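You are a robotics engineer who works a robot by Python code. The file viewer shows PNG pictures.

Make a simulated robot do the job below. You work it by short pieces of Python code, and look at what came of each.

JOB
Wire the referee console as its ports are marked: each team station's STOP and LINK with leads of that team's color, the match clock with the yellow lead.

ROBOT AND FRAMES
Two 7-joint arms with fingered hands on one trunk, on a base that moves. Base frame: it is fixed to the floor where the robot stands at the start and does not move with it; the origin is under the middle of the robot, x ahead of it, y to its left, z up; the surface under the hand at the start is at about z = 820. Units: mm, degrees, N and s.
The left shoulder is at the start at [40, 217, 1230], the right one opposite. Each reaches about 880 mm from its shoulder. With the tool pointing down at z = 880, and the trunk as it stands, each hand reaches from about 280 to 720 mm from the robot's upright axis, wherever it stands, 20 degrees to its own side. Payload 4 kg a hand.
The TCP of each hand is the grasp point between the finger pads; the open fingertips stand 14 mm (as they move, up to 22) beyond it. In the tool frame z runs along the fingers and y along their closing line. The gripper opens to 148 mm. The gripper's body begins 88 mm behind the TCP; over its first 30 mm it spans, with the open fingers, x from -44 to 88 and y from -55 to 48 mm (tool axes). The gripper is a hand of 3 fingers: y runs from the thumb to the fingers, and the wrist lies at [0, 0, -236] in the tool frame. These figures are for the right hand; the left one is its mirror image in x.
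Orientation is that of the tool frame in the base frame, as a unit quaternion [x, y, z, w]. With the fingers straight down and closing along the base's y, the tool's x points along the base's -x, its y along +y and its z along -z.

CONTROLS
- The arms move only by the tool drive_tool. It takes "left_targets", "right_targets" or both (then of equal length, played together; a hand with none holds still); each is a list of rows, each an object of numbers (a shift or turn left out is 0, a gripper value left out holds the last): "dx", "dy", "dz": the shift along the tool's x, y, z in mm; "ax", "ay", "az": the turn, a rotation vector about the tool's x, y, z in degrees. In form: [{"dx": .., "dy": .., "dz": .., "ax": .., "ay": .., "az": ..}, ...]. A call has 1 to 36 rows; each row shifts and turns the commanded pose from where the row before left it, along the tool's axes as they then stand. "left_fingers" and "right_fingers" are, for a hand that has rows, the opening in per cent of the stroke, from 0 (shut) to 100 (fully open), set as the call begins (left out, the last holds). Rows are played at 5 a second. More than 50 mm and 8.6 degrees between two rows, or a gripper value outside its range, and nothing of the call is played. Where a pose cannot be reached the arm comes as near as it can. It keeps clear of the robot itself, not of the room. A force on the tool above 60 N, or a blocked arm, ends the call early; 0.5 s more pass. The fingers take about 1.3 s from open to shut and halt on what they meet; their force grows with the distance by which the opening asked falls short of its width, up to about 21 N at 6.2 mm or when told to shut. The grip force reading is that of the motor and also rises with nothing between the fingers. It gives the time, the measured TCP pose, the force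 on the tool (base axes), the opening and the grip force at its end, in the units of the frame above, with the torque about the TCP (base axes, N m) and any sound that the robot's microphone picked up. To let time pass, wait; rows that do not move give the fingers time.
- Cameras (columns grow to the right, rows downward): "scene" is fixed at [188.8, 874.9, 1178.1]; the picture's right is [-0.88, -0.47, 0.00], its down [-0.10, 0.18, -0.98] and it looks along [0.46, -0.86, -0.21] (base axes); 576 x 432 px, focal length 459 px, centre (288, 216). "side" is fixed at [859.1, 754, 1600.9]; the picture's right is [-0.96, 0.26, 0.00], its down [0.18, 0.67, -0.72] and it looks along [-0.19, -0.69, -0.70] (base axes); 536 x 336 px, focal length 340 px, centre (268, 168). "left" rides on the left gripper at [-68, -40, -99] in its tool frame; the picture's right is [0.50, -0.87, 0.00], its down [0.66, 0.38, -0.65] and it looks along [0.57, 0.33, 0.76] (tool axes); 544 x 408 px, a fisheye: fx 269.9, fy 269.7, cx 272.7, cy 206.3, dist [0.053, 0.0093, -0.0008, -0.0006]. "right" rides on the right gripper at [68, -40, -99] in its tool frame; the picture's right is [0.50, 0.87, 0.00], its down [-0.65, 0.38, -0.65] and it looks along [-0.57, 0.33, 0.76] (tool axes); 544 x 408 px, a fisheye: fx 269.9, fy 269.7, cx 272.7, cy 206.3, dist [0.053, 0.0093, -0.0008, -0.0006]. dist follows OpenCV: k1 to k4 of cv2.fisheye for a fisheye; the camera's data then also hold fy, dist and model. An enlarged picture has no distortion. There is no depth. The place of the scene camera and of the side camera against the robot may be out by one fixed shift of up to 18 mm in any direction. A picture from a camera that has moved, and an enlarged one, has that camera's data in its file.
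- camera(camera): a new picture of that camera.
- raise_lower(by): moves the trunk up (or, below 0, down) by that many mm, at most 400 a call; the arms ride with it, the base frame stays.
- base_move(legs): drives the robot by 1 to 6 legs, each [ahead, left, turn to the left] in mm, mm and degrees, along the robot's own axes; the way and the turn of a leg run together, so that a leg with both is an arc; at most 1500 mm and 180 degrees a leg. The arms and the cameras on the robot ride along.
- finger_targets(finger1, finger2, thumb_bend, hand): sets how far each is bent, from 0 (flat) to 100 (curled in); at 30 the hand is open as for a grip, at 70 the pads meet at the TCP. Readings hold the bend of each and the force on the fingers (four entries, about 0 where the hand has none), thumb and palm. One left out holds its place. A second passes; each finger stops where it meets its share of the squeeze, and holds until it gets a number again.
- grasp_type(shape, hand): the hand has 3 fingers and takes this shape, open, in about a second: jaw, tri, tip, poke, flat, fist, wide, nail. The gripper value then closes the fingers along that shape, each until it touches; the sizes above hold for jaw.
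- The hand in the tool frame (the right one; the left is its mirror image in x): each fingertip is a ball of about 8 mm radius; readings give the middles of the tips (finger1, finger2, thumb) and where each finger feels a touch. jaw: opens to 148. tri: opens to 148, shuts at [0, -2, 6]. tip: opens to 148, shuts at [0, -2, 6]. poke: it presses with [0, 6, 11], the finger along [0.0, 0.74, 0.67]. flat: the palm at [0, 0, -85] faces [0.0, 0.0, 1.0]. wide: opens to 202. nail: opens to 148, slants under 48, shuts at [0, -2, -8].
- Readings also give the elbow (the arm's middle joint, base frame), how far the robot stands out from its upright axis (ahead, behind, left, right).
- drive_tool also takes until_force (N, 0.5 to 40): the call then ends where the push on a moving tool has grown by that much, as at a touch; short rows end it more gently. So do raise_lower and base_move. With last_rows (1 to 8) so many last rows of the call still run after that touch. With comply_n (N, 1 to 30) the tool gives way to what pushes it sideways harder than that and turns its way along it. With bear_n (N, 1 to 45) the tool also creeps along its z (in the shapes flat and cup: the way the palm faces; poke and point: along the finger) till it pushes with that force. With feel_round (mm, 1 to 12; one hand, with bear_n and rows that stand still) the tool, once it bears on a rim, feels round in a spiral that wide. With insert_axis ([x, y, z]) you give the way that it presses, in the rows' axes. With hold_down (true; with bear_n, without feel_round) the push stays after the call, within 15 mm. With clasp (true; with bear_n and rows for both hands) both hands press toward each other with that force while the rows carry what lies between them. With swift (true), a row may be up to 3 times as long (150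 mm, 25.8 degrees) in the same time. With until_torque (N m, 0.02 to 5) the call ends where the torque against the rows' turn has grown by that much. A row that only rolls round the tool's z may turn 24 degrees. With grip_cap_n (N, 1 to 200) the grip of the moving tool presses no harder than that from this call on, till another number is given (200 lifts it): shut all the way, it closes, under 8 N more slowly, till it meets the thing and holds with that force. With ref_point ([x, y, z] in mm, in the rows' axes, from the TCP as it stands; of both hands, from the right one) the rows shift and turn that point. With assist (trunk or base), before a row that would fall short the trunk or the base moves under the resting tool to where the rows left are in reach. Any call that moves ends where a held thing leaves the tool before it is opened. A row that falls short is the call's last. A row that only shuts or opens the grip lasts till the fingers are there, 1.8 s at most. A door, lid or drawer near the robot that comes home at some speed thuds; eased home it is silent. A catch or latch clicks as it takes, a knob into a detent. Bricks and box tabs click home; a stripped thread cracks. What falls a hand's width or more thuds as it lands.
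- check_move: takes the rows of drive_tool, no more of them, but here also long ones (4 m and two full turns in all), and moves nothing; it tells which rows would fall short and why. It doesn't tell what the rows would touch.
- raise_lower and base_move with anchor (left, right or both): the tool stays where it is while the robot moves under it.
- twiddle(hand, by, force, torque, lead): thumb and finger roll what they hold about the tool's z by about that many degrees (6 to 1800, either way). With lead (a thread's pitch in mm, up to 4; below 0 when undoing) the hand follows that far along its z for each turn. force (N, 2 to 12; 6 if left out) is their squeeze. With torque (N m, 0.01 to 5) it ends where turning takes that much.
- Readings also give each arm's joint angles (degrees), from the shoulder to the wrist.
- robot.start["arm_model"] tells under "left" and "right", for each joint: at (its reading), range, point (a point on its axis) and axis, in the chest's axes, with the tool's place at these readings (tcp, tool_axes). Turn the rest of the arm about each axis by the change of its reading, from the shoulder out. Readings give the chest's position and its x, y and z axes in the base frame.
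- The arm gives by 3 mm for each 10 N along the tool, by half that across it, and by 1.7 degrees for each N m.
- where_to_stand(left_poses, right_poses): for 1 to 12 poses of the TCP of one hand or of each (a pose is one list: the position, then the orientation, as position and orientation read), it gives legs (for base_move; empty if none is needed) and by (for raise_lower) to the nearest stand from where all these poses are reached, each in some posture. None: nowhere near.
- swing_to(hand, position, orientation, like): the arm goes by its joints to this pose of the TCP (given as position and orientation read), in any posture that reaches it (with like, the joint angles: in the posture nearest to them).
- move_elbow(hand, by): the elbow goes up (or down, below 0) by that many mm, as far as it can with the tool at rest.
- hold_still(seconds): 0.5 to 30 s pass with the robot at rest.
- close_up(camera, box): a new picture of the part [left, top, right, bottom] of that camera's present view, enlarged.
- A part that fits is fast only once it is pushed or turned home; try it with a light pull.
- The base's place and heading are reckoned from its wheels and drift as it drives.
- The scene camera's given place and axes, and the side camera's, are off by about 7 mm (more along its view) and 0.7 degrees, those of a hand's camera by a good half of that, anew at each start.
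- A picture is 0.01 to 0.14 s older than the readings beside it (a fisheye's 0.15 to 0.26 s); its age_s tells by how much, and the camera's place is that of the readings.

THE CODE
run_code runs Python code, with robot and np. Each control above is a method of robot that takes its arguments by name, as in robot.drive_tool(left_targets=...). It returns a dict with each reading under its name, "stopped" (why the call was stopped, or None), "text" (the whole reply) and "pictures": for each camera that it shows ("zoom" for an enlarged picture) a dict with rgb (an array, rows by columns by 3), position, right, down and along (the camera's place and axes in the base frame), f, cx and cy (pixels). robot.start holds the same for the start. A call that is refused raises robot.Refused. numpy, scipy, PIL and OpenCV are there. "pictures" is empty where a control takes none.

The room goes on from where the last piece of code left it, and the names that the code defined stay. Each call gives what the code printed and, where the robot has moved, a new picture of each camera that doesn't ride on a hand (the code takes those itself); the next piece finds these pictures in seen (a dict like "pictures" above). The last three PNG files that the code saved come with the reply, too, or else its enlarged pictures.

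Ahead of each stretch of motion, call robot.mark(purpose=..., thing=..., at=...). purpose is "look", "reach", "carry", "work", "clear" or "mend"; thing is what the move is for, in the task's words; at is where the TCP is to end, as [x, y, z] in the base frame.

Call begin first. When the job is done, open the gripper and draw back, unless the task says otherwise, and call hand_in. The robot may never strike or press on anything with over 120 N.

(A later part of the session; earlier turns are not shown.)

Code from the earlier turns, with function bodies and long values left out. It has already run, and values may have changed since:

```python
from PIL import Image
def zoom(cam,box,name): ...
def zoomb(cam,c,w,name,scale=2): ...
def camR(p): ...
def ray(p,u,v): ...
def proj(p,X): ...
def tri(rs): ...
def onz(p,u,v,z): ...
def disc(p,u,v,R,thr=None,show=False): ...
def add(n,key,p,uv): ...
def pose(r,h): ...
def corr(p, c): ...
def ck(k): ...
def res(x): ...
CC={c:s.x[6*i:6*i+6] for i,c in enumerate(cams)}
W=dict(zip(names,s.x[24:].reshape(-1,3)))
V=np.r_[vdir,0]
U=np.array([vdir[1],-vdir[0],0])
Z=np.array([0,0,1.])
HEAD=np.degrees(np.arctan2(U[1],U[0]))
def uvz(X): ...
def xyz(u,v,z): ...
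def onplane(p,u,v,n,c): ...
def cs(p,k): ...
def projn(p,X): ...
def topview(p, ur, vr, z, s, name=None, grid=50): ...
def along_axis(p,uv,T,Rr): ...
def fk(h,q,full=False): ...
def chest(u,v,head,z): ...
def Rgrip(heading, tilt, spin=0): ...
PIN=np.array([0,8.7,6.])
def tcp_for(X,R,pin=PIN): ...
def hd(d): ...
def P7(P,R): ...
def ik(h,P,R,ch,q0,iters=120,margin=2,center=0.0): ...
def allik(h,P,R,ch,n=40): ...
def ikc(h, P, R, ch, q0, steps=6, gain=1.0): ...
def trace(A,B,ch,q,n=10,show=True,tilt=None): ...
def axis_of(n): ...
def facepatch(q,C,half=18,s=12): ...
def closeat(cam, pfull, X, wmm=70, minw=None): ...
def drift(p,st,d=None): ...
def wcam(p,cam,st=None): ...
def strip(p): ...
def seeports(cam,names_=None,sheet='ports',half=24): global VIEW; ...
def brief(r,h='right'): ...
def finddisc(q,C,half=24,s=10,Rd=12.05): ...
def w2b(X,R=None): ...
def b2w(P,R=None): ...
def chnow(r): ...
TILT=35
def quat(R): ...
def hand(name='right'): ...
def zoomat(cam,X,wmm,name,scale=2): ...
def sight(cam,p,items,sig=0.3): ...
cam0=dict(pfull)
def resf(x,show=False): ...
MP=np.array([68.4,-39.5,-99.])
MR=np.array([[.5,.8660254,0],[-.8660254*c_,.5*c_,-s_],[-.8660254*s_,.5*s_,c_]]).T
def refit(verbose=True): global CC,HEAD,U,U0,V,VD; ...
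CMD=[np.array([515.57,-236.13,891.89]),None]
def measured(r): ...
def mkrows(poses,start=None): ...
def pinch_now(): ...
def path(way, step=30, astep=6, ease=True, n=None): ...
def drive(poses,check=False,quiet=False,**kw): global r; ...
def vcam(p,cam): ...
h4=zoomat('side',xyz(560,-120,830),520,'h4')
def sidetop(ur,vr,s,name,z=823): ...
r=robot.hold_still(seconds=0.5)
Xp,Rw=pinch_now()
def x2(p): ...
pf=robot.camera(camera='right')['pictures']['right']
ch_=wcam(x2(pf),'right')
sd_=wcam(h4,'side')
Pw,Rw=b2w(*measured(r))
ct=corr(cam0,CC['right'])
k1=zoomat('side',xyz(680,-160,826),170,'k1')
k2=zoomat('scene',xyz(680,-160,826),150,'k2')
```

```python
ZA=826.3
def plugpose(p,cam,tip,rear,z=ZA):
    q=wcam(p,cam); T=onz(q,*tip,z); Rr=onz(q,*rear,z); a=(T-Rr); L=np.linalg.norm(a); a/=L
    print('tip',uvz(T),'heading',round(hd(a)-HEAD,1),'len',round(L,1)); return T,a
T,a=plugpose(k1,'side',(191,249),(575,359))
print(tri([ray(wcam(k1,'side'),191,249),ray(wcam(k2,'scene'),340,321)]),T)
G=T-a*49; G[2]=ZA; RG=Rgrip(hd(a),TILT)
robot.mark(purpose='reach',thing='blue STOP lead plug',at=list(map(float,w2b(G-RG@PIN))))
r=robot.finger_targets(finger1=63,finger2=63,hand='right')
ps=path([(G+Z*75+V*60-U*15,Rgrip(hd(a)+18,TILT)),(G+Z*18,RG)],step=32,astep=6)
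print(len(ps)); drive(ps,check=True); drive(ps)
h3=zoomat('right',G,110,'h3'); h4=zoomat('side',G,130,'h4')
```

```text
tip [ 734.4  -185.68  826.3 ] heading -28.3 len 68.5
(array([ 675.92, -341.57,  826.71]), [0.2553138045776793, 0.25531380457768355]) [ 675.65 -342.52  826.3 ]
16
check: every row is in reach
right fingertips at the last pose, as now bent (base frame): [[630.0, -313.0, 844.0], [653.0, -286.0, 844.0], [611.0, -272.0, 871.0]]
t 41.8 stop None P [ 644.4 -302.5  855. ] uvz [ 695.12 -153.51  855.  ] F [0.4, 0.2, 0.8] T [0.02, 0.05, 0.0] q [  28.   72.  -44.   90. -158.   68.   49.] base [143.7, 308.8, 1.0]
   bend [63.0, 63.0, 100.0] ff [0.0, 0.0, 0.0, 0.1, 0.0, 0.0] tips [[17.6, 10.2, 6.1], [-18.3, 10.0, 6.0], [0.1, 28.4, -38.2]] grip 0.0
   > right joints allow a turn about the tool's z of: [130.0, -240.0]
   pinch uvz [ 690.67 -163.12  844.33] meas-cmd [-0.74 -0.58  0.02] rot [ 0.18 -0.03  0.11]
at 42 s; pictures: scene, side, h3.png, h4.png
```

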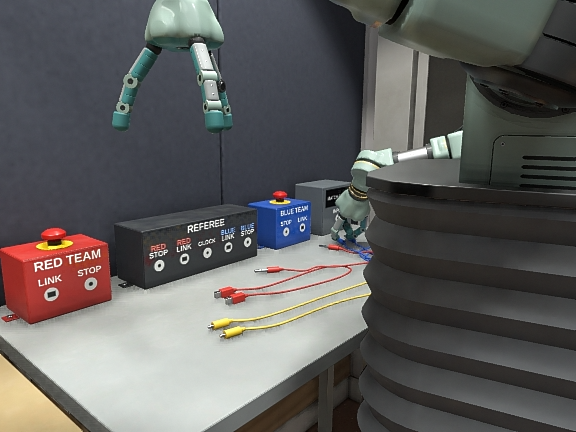

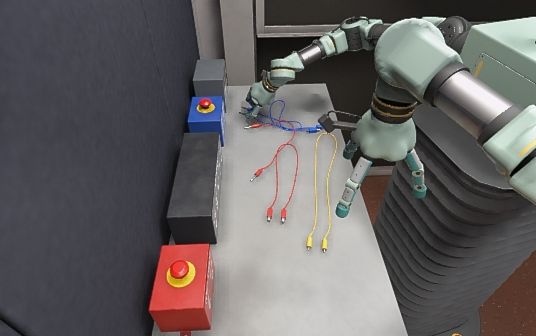

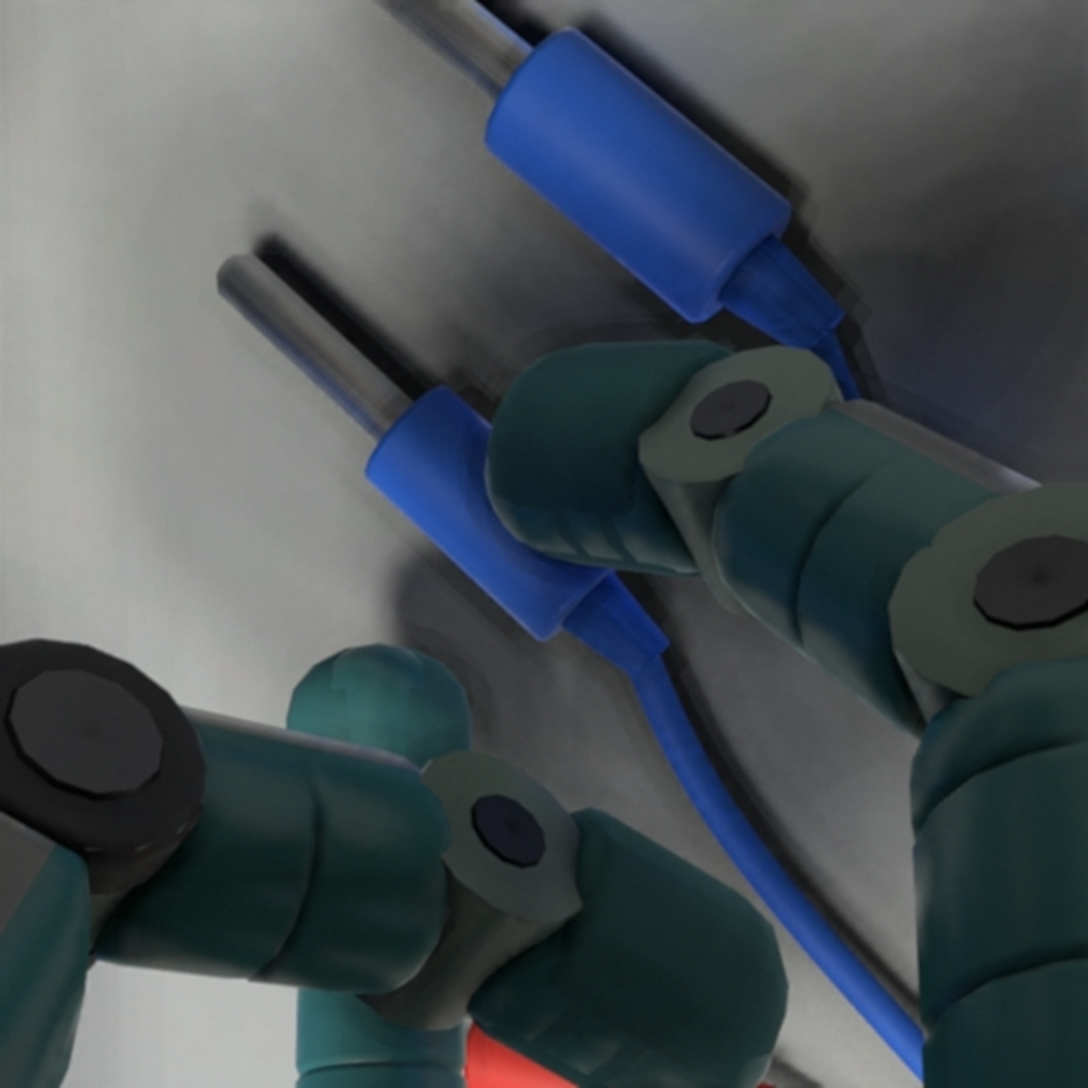

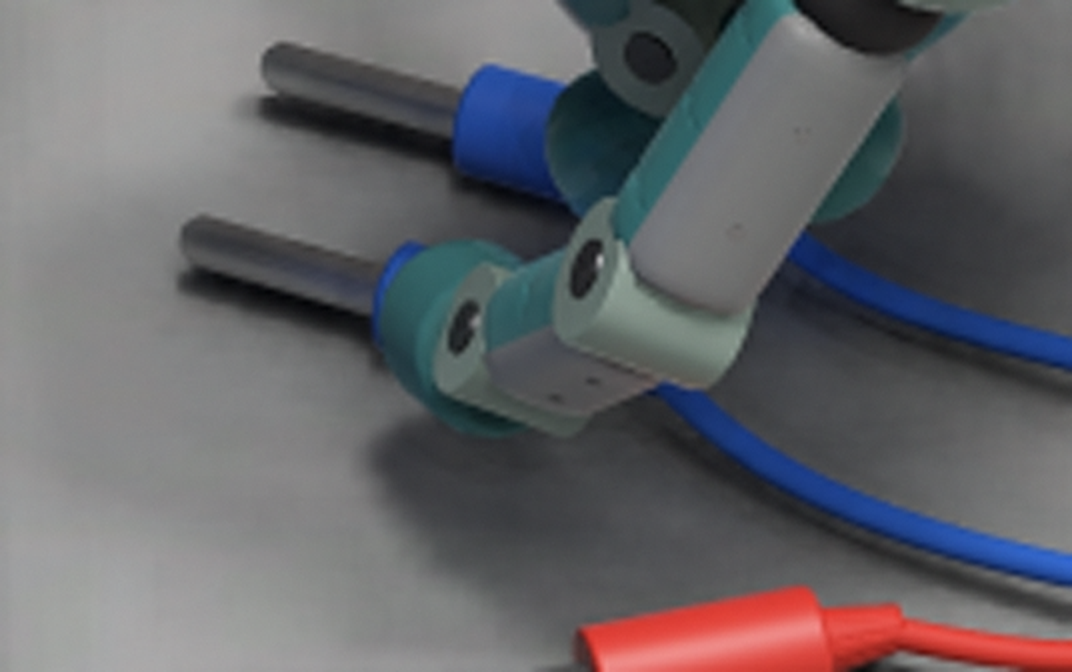

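```python
T2,a2_=plugpose(h3,'right',(226,266),(650,663))
G=T2-a2_*48.5; G[2]=828.2; RG=Rgrip(hd(a2_),TILT)
Xp,Rw=pinch_now(); print('shift',uvz(G-Xp))
drive(path([(G+Z*9,RG),(G,RG)],step=4))
```

```text
tip [ 733.2 -187.7  826.3] heading -29.1 len 67.0
shift [ -0.47  -1.71 -16.1 ]
t 43.5 stop None P [ 643.6 -304.6  839.6] uvz [ 694.8  -155.73  839.6 ] F [-0.9, 0.1, 5.6] T [0.02, 0.06, -0.03] q [  27.   71.  -44.   88. -159.   67.   50.] base [143.7, 308.8, 1.0]
   bend [63.0, 64.0, 100.0] ff [3.2, 2.2, 0.0, 0.1, 0.0, 0.0] tips [[18.7, 9.1, 5.7], [-18.1, 8.5, 5.7], [0.1, 28.4, -38.2]] grip 2.7
   > right_touch: [[14.9, 12.7, 15.0], [-14.1, 13.2, 14.8], -]
   > right joints allow a turn about the tool's z of: [130.0, -240.0]
   pinch uvz [ 690.1  -163.86  829.74] meas-cmd [-0.64  0.39  1.53] rot [ 0.18  0.   -0.18]
at 44 s; pictures: scene, side
```

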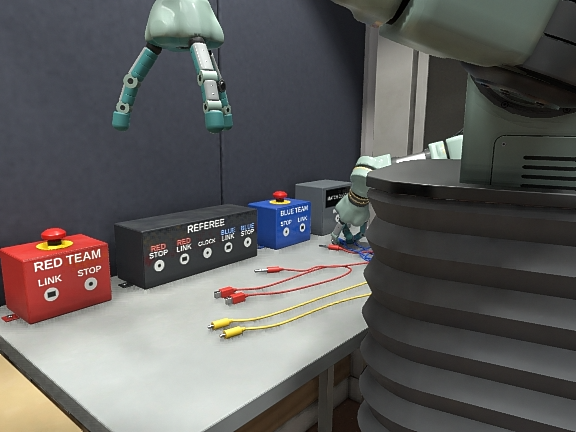

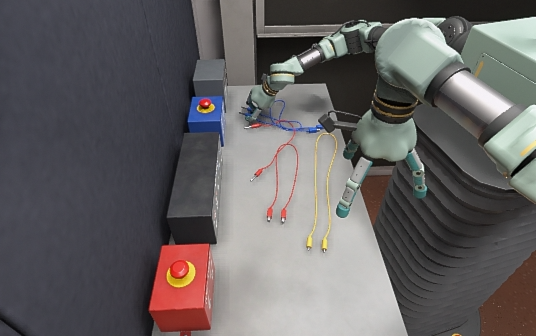

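```python
r=robot.finger_targets(finger1=70,finger2=70,hand='right'); brief(r)
DOWN=np.array([0,np.sin(np.radians(TILT)),np.cos(np.radians(TILT))]); FWD=np.array([0,-np.cos(np.radians(TILT)),np.sin(np.radians(TILT))])
def touches(r):
    t=r.get('right_touch')
    if t:
        for x in t[:2]:
            if x is not None and not isinstance(x,str): x=np.array(x); print('   touch x %.1f down %.1f fwd %.1f'%(x[0],x@DOWN,x@FWD))
touches(r)
def handzoom(name='h3',box=(196,110,316,230)):
    p=robot.close_up(camera='right',box=list(box))['pictures']['zoom']
    im=Image.fromarray(p['rgb']); im=im.resize((im.width*2,im.height*2),Image.LANCZOS); im.save(name+'.png')
    q=dict(p); q['f']*=2; q['cx']*=2; q['cy']*=2; q['rgb']=np.array(im); return q
def toolcam(p):
    q=dict(p); q['position']=MP; q['right'],q['down'],q['along']=MR.T; return corr(q,CC['right'])
h3=handzoom()
```

```text
t 44.7 stop None P [ 644.  -303.   841.3] uvz [ 694.84 -154.08  841.3 ] F [-0.8, 0.2, 7.0] T [0.02, 0.0, -0.02] q [  27.   71.  -44.   88. -159.   67.   50.] base [143.7, 308.9, 1.0]
   bend [65.0, 65.0, 99.0] ff [5.2, 4.5, 0.0, 0.1, 0.0, 0.0] tips [[12.7, 8.1, 8.1], [-14.6, 8.5, 8.4], [0.1, 28.4, -38.2]] grip 5.6
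   > right_touch: [[9.9, 11.1, 15.4], [-10.7, 10.8, 14.8], -]
   touch x 9.9 down 19.0 fwd -0.3
   touch x -10.7 down 18.3 fwd -0.4
at 45 s; pictures: scene, side, h3.png
```

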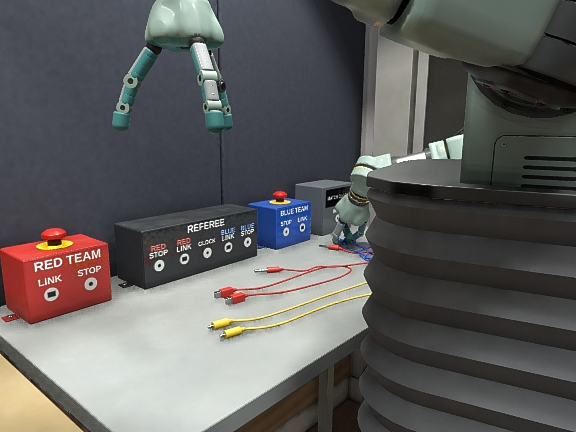

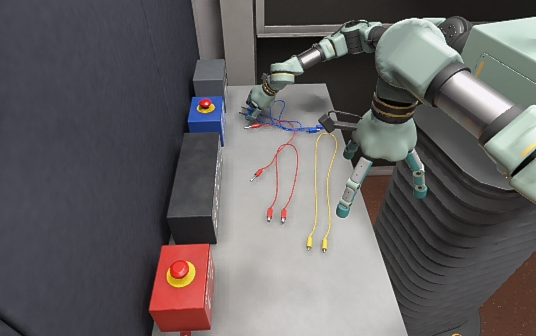

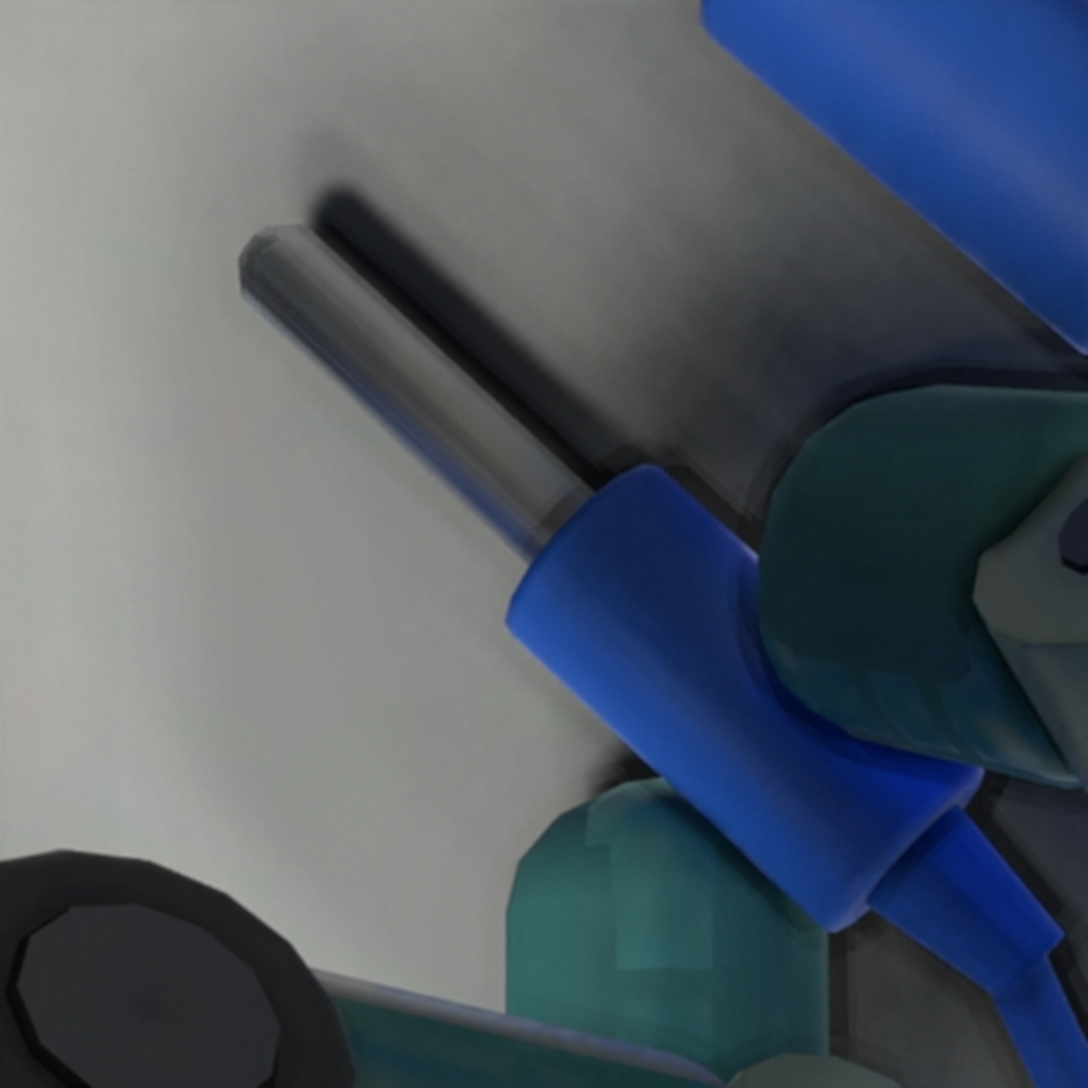

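```python
robot.mark(purpose='carry',thing='blue STOP lead plug',at=list(map(float,w2b(W['cBS']-U*20))))
Xp,Rw=pinch_now()
ps=[w2b(Xp+Z*h-Rw@PIN,Rw) for h in (0.8,1.6,2.5,3.5,5,8,13,20)]
drive(ps); touches(r)
h3=handzoom(); Xp,Rw=pinch_now(); h4=zoomat('side',Xp+Rw@FWD*15,130,'h4')
```

```text
t 46.8 stop None P [ 644.6 -304.3  856.1] uvz [ 695.71 -155.22  856.1 ] F [-1.1, 0.3, -0.1] T [0.0, 0.0, 0.0] q [  28.   72.  -44.   90. -158.   69.   49.] base [143.7, 308.8, 1.0]
   bend [63.0, 63.0, 100.0] ff [2.6, 2.6, 0.0, 0.2, 0.0, 0.0] tips [[11.2, 11.6, 12.0], [-14.4, 10.7, 11.9], [0.1, 28.4, -38.2]] grip 2.6
   > right_touch: [[5.3, 12.8, 13.3], [-9.0, 11.5, 12.6], -]
   > right joints allow a turn about the tool's z of: [130.0, -240.0]
   pinch uvz [ 690.23 -164.24  847.7 ] meas-cmd [-0.56 -0.05 -0.52] rot [ 0.39  0.16 -0.13]
   touch x 5.3 down 18.2 fwd -2.9
   touch x -9.0 down 16.9 fwd -2.2
at 47 s; pictures: scene, side, h3.png, h4.png
```

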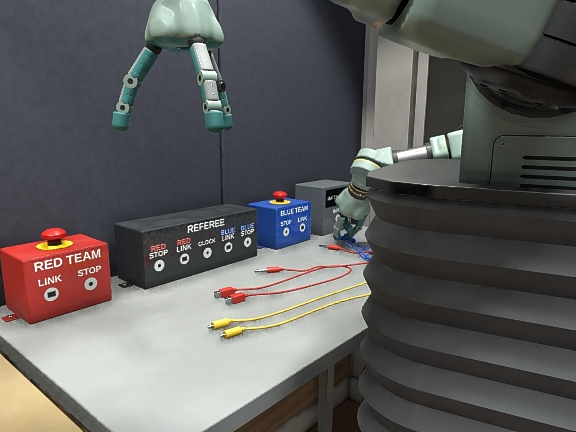

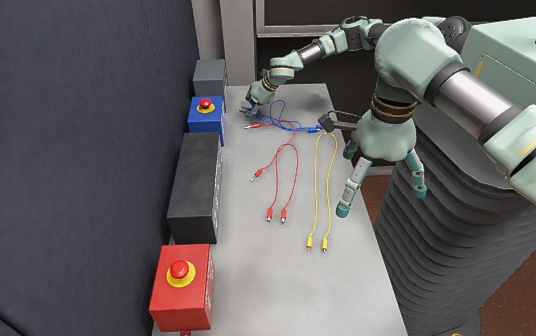

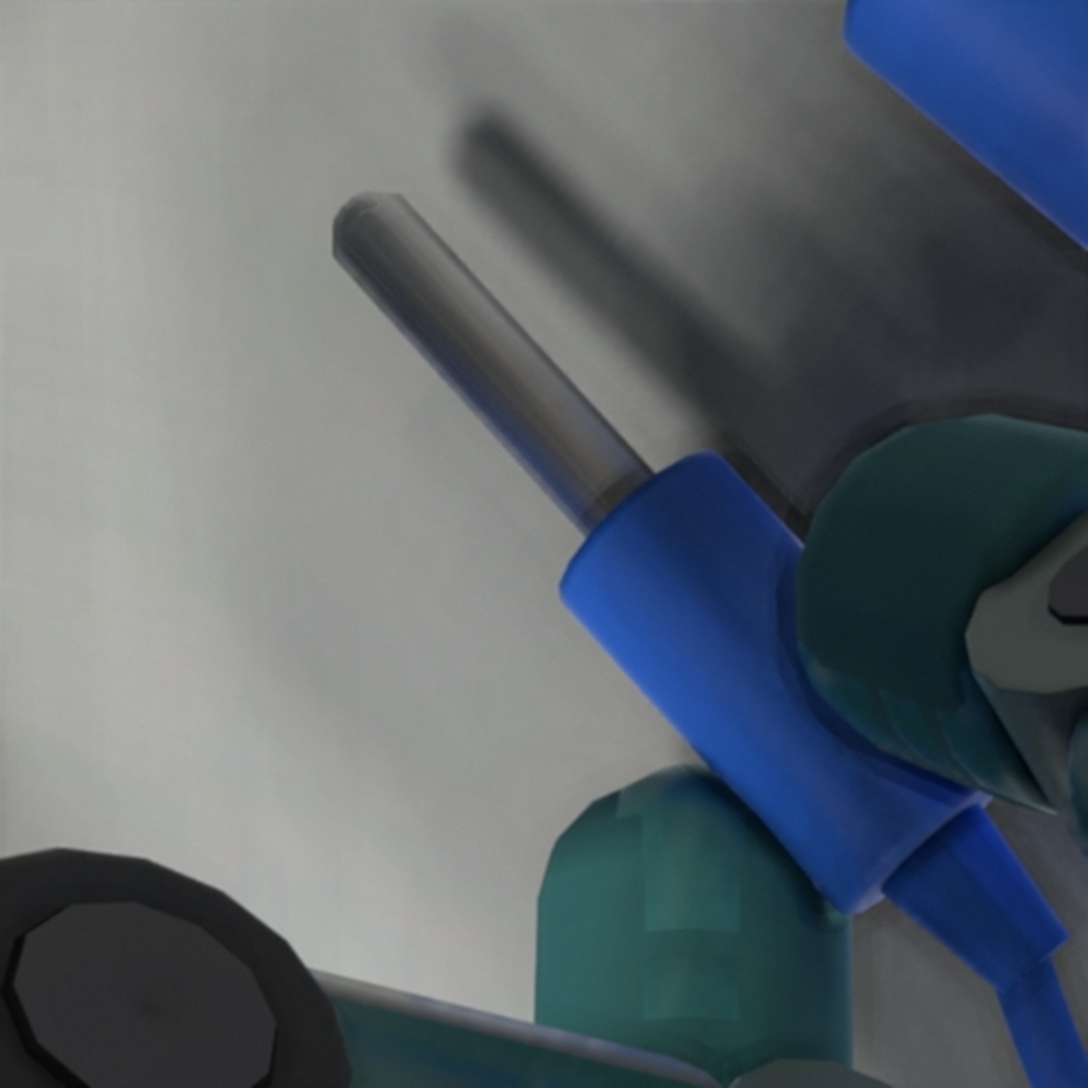

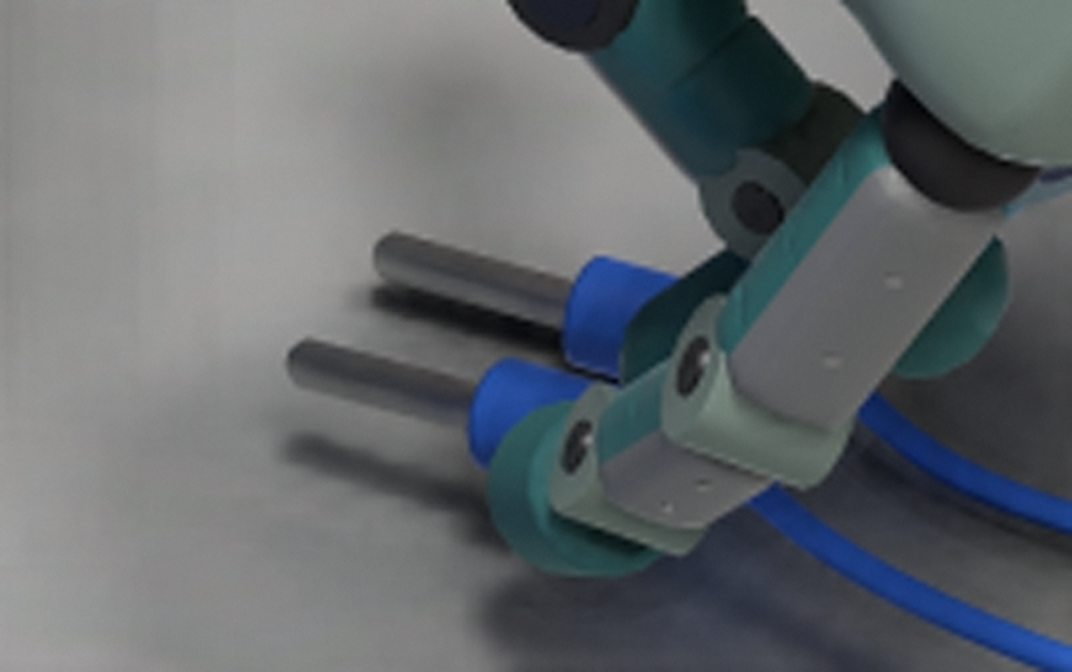

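```python
def inhand(hp,uvs,x):
    for uv in uvs:
        t=onplane(toolcam(hp),*uv,np.array([1.,0,0]),x); print('  pt',t,'down %.1f fwd %.1f'%(t@DOWN,t@FWD))
inhand(h3,[(350,208),(625,510),(1035,962)],-1.8)
r=robot.finger_targets(finger1=70,finger2=70,hand='right'); brief(r); touches(r)
h3=handzoom(); h4=zoomat('side',Xp+Rw@FWD*15,130,'h4')
```

```text
pt [ -1.8  -23.3   53.39] down 30.4 fwd 49.7
  pt [-1.8  -1.01 31.51] down 25.2 fwd 18.9
  pt [-1.8  27.87  2.97] down 18.4 fwd -21.1
t 47.8 stop None P [ 644.6 -304.5  856.2] uvz [ 695.76 -155.41  856.2 ] F [-0.5, 1.2, 0.6] T [0.0, 0.0, 0.04] q [  28.   73.  -44.   90. -158.   69.   49.] base [143.7, 308.8, 1.0]
   bend [63.0, 67.0, 100.0] ff [0.0, 0.0, 0.0, 0.0, 0.0, 0.0] tips [[16.3, 5.4, 11.0], [-9.4, 5.7, 8.1], [0.1, 28.4, -38.2]] grip 0.1
at 48 s; pictures: scene, side, h3.png, h4.png
```

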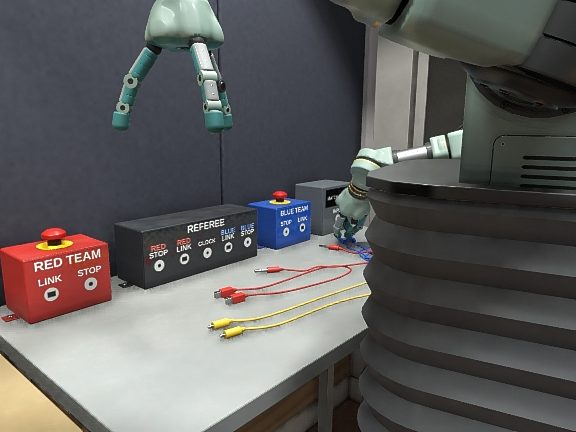

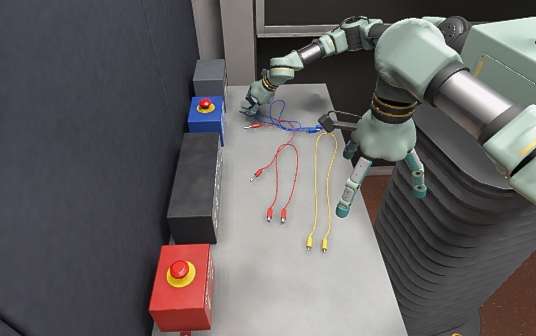

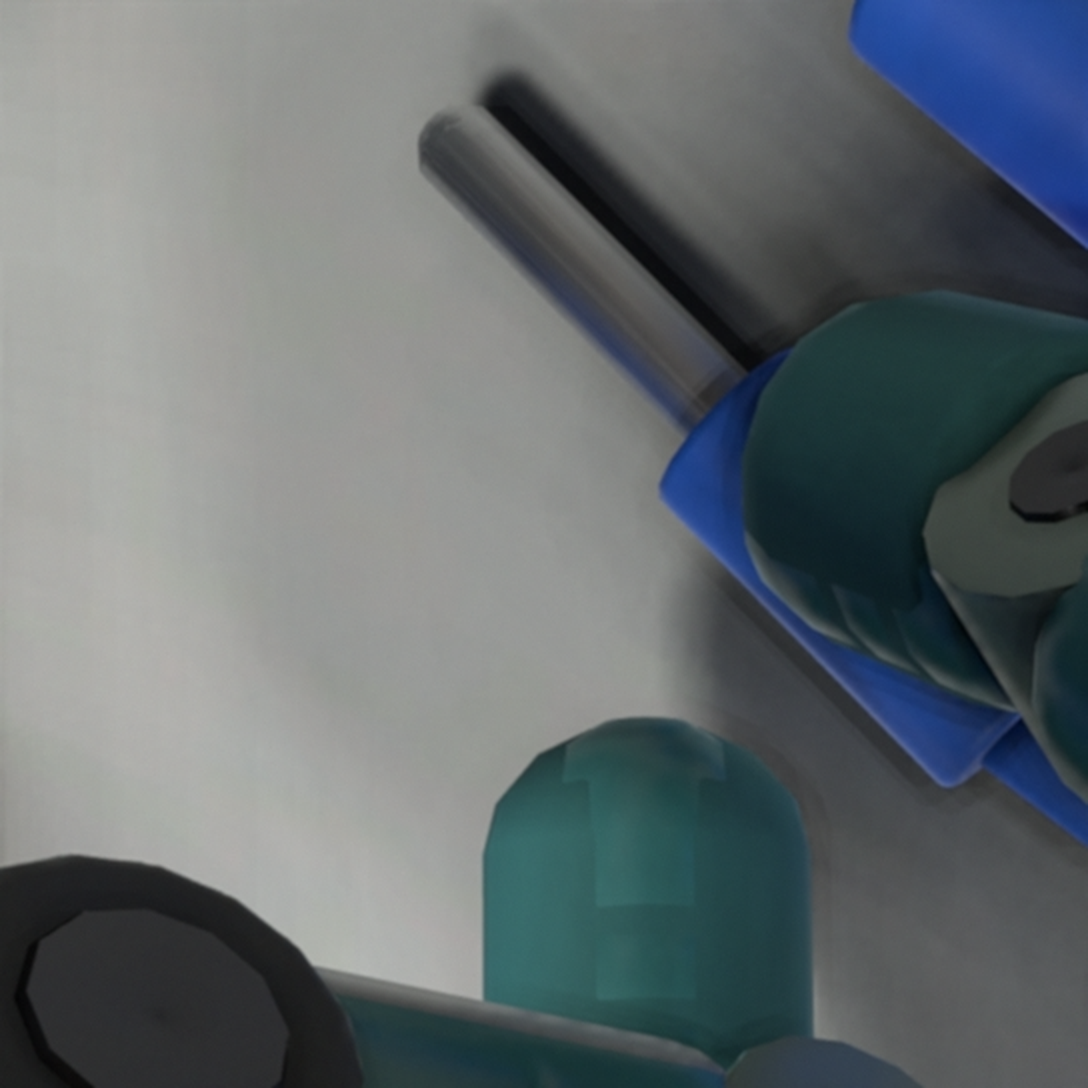

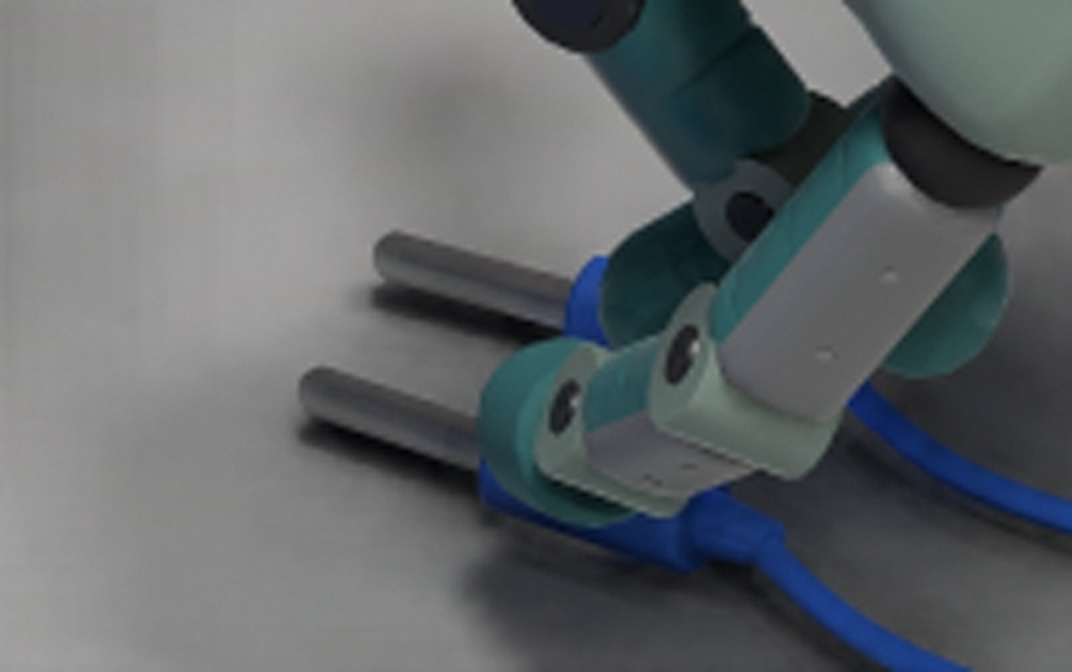

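```python
robot.mark(purpose='mend',thing='blue STOP lead plug',at=list(map(float,w2b(G-RG@PIN))))
r=robot.finger_targets(finger1=64.5,finger2=64.5,hand='right'); brief(r)
h3=handzoom(box=(206,105,336,235))
```

```text
t 49.1 stop None P [ 644.6 -304.4  856.2] uvz [ 695.73 -155.32  856.2 ] F [-0.1, 0.1, 0.2] T [0.01, 0.02, -0.01] q [  28.   72.  -44.   90. -158.   69.   49.] base [143.7, 308.8, 1.0]
   bend [64.0, 64.0, 100.0] ff [0.0, 0.0, 0.0, 0.0, 0.0, 0.0] tips [[17.0, 10.2, 6.9], [-17.2, 10.3, 6.3], [0.1, 28.4, -38.2]] grip 0.1
at 49 s; pictures: scene, side, h3.png
```

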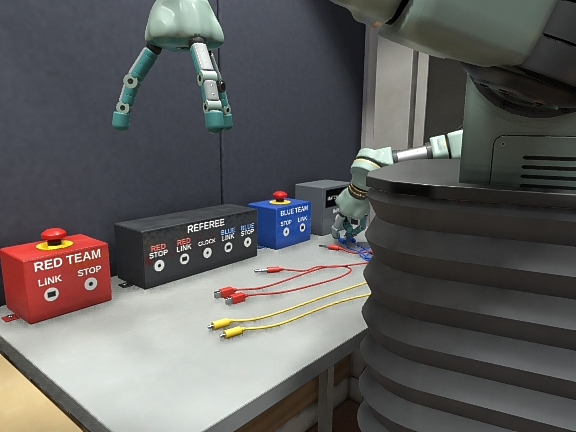

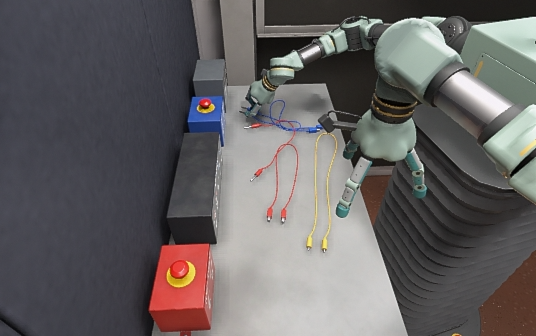

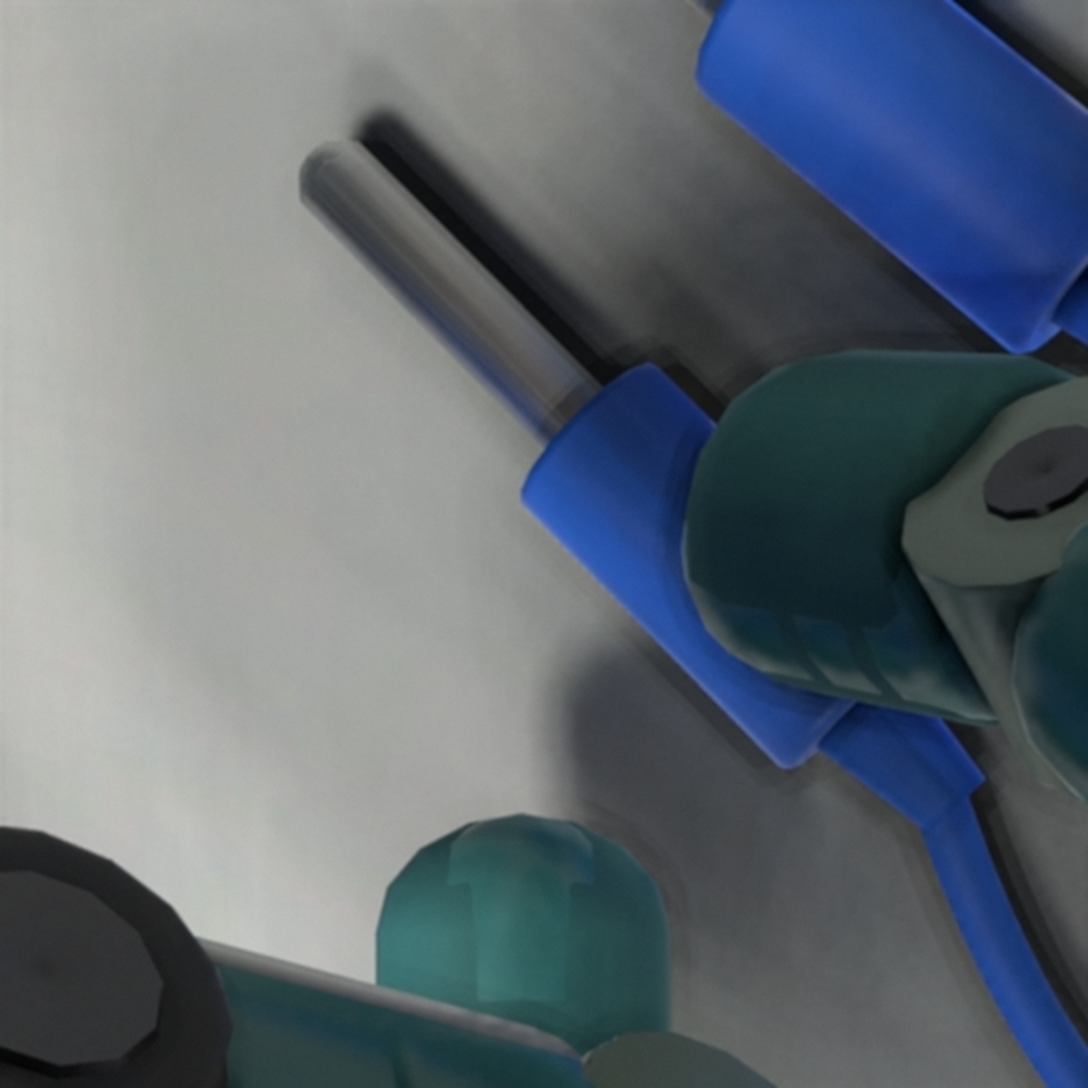

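```python
T2,a2_=plugpose(h3,'right',(314,157),(953,803))
G=T2-a2_*48; G[2]=829.9; RG=Rgrip(hd(a2_),TILT)
Xp,Rw=pinch_now(); print('shift',uvz(G-Xp))
drive(path([(G+Z*9,RG),(G,RG)],step=4))
if not r['stopped'] and r['right_ft_force'][2]<4:
    r=robot.finger_targets(finger1=73,finger2=73,hand='right'); brief(r); touches(r)
h3=handzoom()
```

```text
tip [ 731.67 -195.5   826.3 ] heading -32.8 len 66.9
shift [  0.52  -5.36 -18.3 ]
t 51.1 stop None P [ 643.7 -309.3  839.5] uvz [ 695.93 -160.29  839.5 ] F [0.0, 0.2, 1.1] T [0.01, -0.03, 0.01] q [  28.   70.  -44.   87. -160.   70.   52.] base [143.7, 308.8, 1.0]
   bend [64.0, 64.0, 100.0] ff [0.6, 0.7, 0.0, 0.0, 0.0, 0.0] tips [[16.3, 9.0, 5.9], [-16.2, 8.9, 6.0], [0.1, 28.4, -38.2]] grip 0.4
   > right_touch: [[19.4, 14.1, 10.7], [-13.1, 12.1, 15.2], -]
   > right joints allow a turn about the tool's z of: [120.0, -240.0]
   pinch uvz [ 690.96 -169.5   829.14] meas-cmd [-0.35  0.06 -0.76] rot [ 0.16 -0.01  0.11]
t 52.6 stop None P [ 643.3 -309.1  839.4] uvz [ 695.5  -160.19  839.4 ] F [-1.3, 1.1, 0.5] T [0.02, 0.0, 0.01] q [  28.   70.  -44.   87. -160.   70.   52.] base [143.7, 308.8, 1.0]
   bend [65.0, 66.0, 100.0] ff [2.7, 2.2, 0.0, 0.0, 0.0, 0.0] tips [[15.1, 6.7, 6.6], [-12.2, 6.5, 7.1], [0.1, 28.4, -38.2]] grip 2.3
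   > right_touch: [[7.9, 7.6, 10.6], [-6.1, 7.6, 7.7], -]
   touch x 7.9 down 13.0 fwd -0.1
   touch x -6.1 down 10.7 fwd -1.8
at 53 s; pictures: scene, side, h3.png
```

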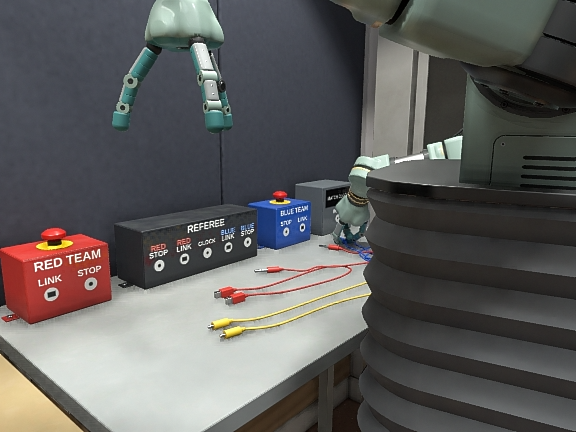

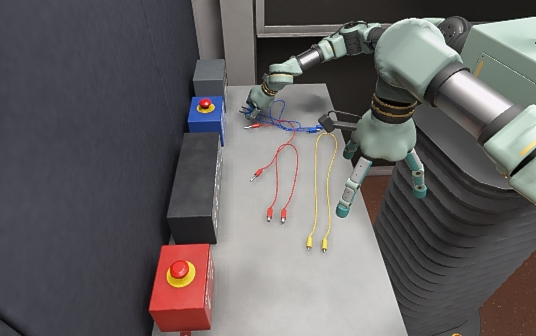

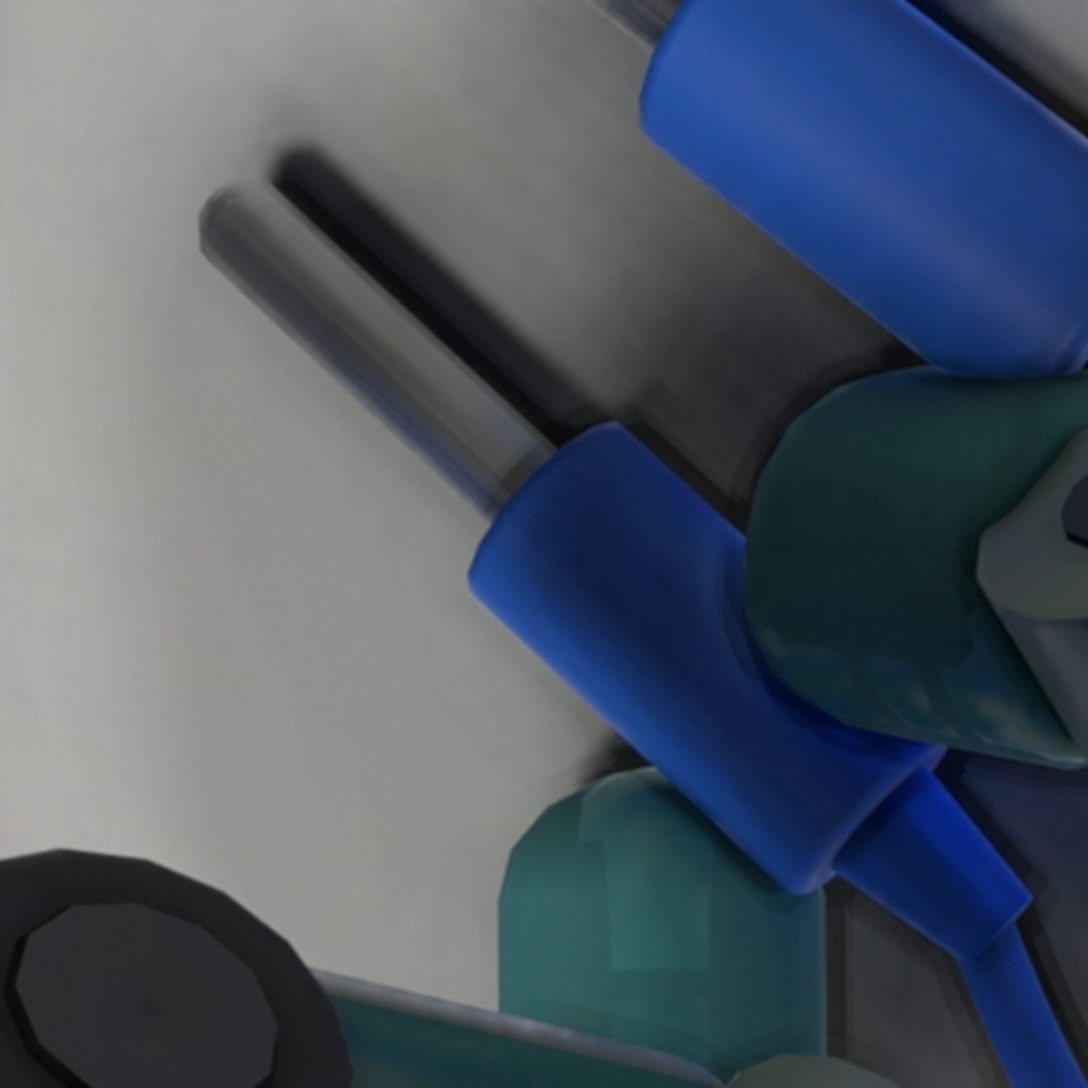

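```python
r=robot.hold_still(seconds=1.0); brief(r); touches(r)
```

```text
t 53.6 stop None P [ 643.4 -309.1  839.4] uvz [ 695.6  -160.16  839.4 ] F [0.0, 0.5, 1.5] T [0.02, 0.01, 0.01] q [  28.   70.  -44.   87. -161.   70.   52.] base [143.7, 308.8, 1.0]
   bend [65.0, 66.0, 100.0] ff [2.6, 2.1, 0.0, 0.0, 0.1, 0.0] tips [[15.1, 6.7, 6.6], [-12.2, 6.5, 7.1], [0.1, 28.4, -38.2]] grip 2.1
   > right_touch: [[8.1, 7.8, 9.4], [-5.9, 8.2, 8.2], -]
   touch x 8.1 down 12.2 fwd -1.0
   touch x -5.9 down 11.4 fwd -2.0
at 54 s; pictures: scene, side
```

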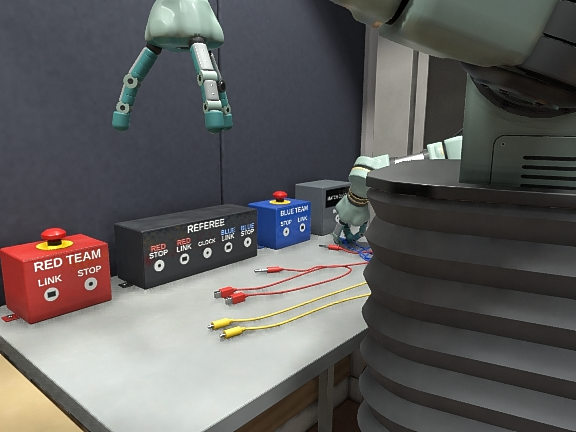

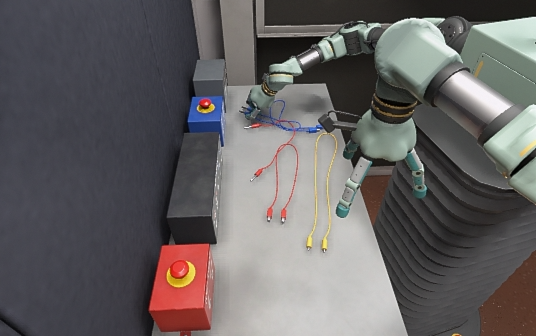

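```python
hA=h3
r=robot.finger_targets(finger1=73,finger2=73,hand='right'); brief(r); touches(r)
h3=handzoom(); Xp,Rw=pinch_now(); h4=zoomat('side',Xp+Rw@FWD*15,110,'h4')
```

```text
t 54.6 stop None P [ 643.6 -309.2  839. ] uvz [ 695.81 -160.22  839.  ] F [0.8, -1.4, 0.6] T [0.01, -0.01, -0.02] q [  28.   70.  -44.   87. -161.   70.   52.] base [143.8, 308.8, 1.0]
   bend [67.0, 68.0, 100.0] ff [6.0, 5.8, 0.0, 0.0, 0.1, 0.0] tips [[12.5, 3.3, 6.3], [-10.3, 3.3, 6.1], [0.1, 28.4, -38.2]] grip 5.4
   > right_touch: [[7.9, 3.9, 8.4], [-6.0, 4.8, 7.4], -]
   touch x 7.9 down 9.1 fwd 1.6
   touch x -6.0 down 8.8 fwd 0.3
at 55 s; pictures: scene, side, h3.png, h4.png
```

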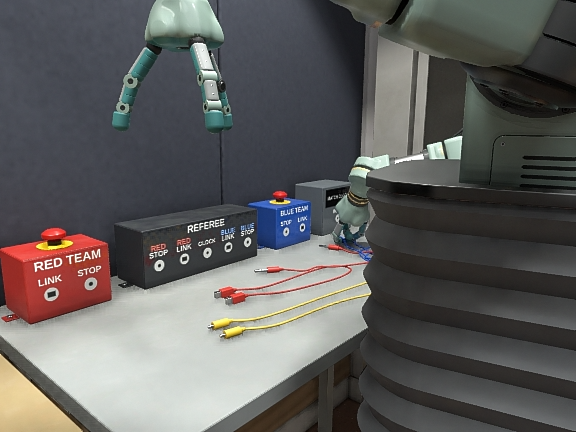

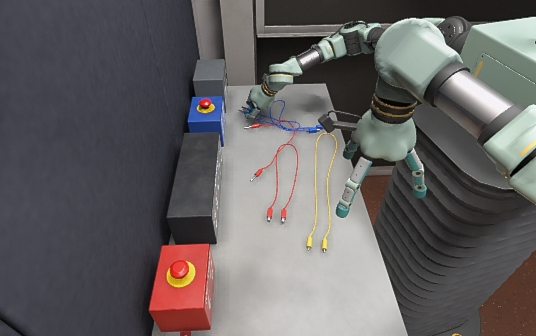

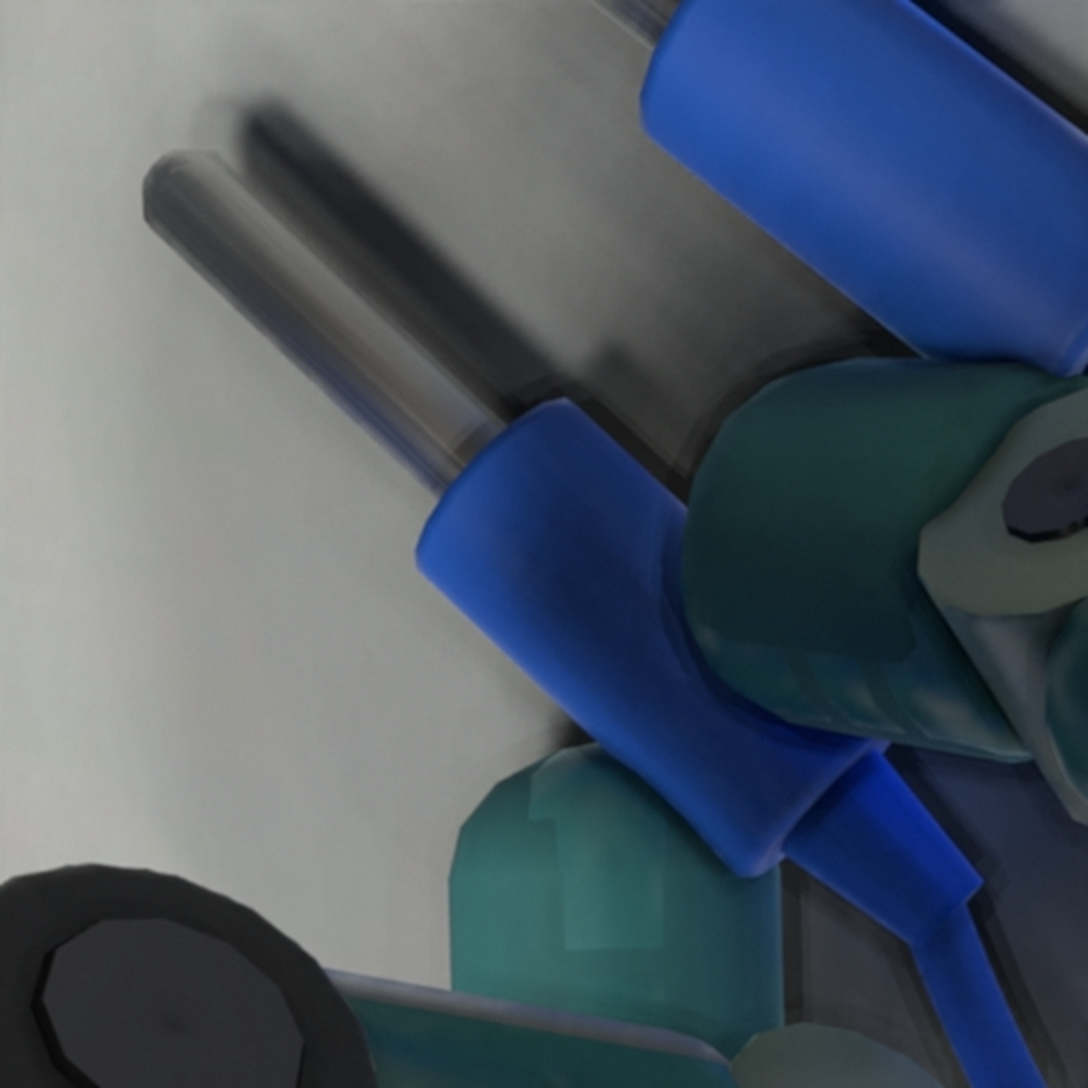

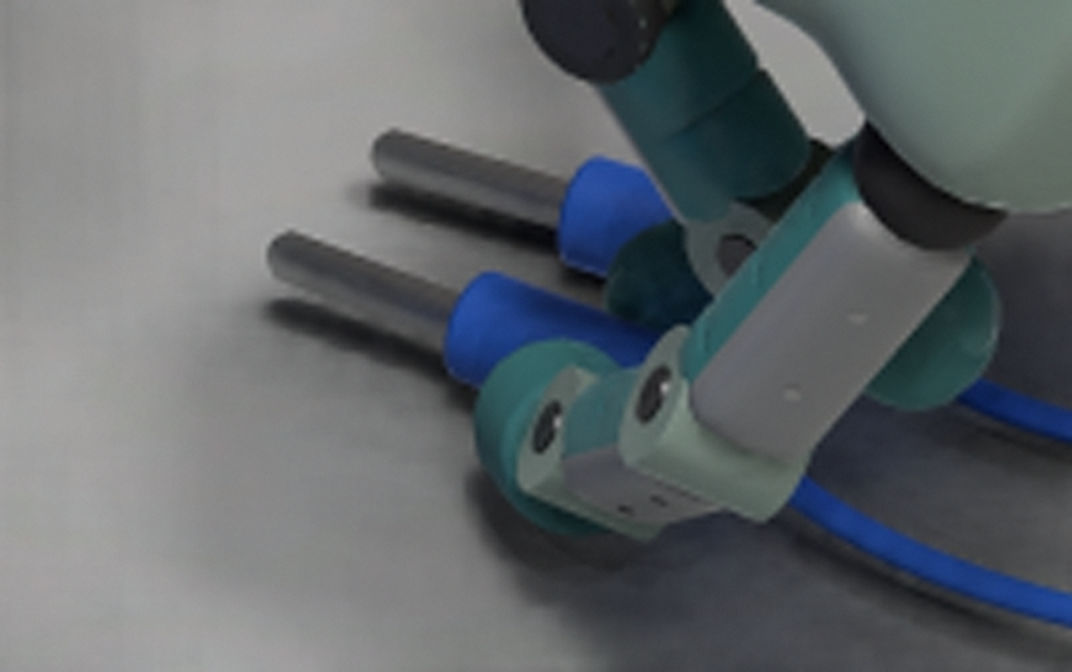

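```python
def tripts(items,cams_):
    Pw,Rw=b2w(*CMD); out={}
    for n,uvs in items.items():
        X,e=tri([ray(c,*uv) for c,uv in zip(cams_,uvs) if uv is not None]); t=Rw.T@(X-Pw); out[n]=X
        print(n,'uvz',uvz(X),'tool x %.1f down %.1f fwd %.1f'%(t[0],t@DOWN,t@FWD),'miss',np.round(e,2))
    return out
o=tripts({'tip':[(160,166),(268,252)],'sh':[(482,464),(474,323)]},[wcam(h3,'right'),wcam(h4,'side')])
robot.mark(purpose='carry',thing='blue STOP lead plug',at=list(map(float,w2b(W['cBS']-U*20))))
Xp,Rw=pinch_now(); RI=Rgrip(HEAD,TILT)
pre=W['cBS']-U*(56+14)+Z*1
ps=path([(Xp+Z*28,Rw),(xyz(695,-20,885),Rgrip(HEAD-5,TILT)),(pre,RI)],step=17,astep=5)
print(len(ps)); drive(ps,check=True)
```

```text
tip uvz [ 736.91 -200.91  827.11] tool x 1.7 down 12.7 fwd 51.7 miss [0.08 0.08]
sh uvz [ 712.04 -185.3   827.05] tool x 2.1 down 12.8 fwd 22.3 miss [0.55 0.55]
24
check: every row is in reach
right fingertips at the last pose, as now bent (base frame): [[728.0, -44.0, 868.0], [733.0, -21.0, 868.0], [686.0, -21.0, 890.0]]
at 55 s; pictures: scene, side
```

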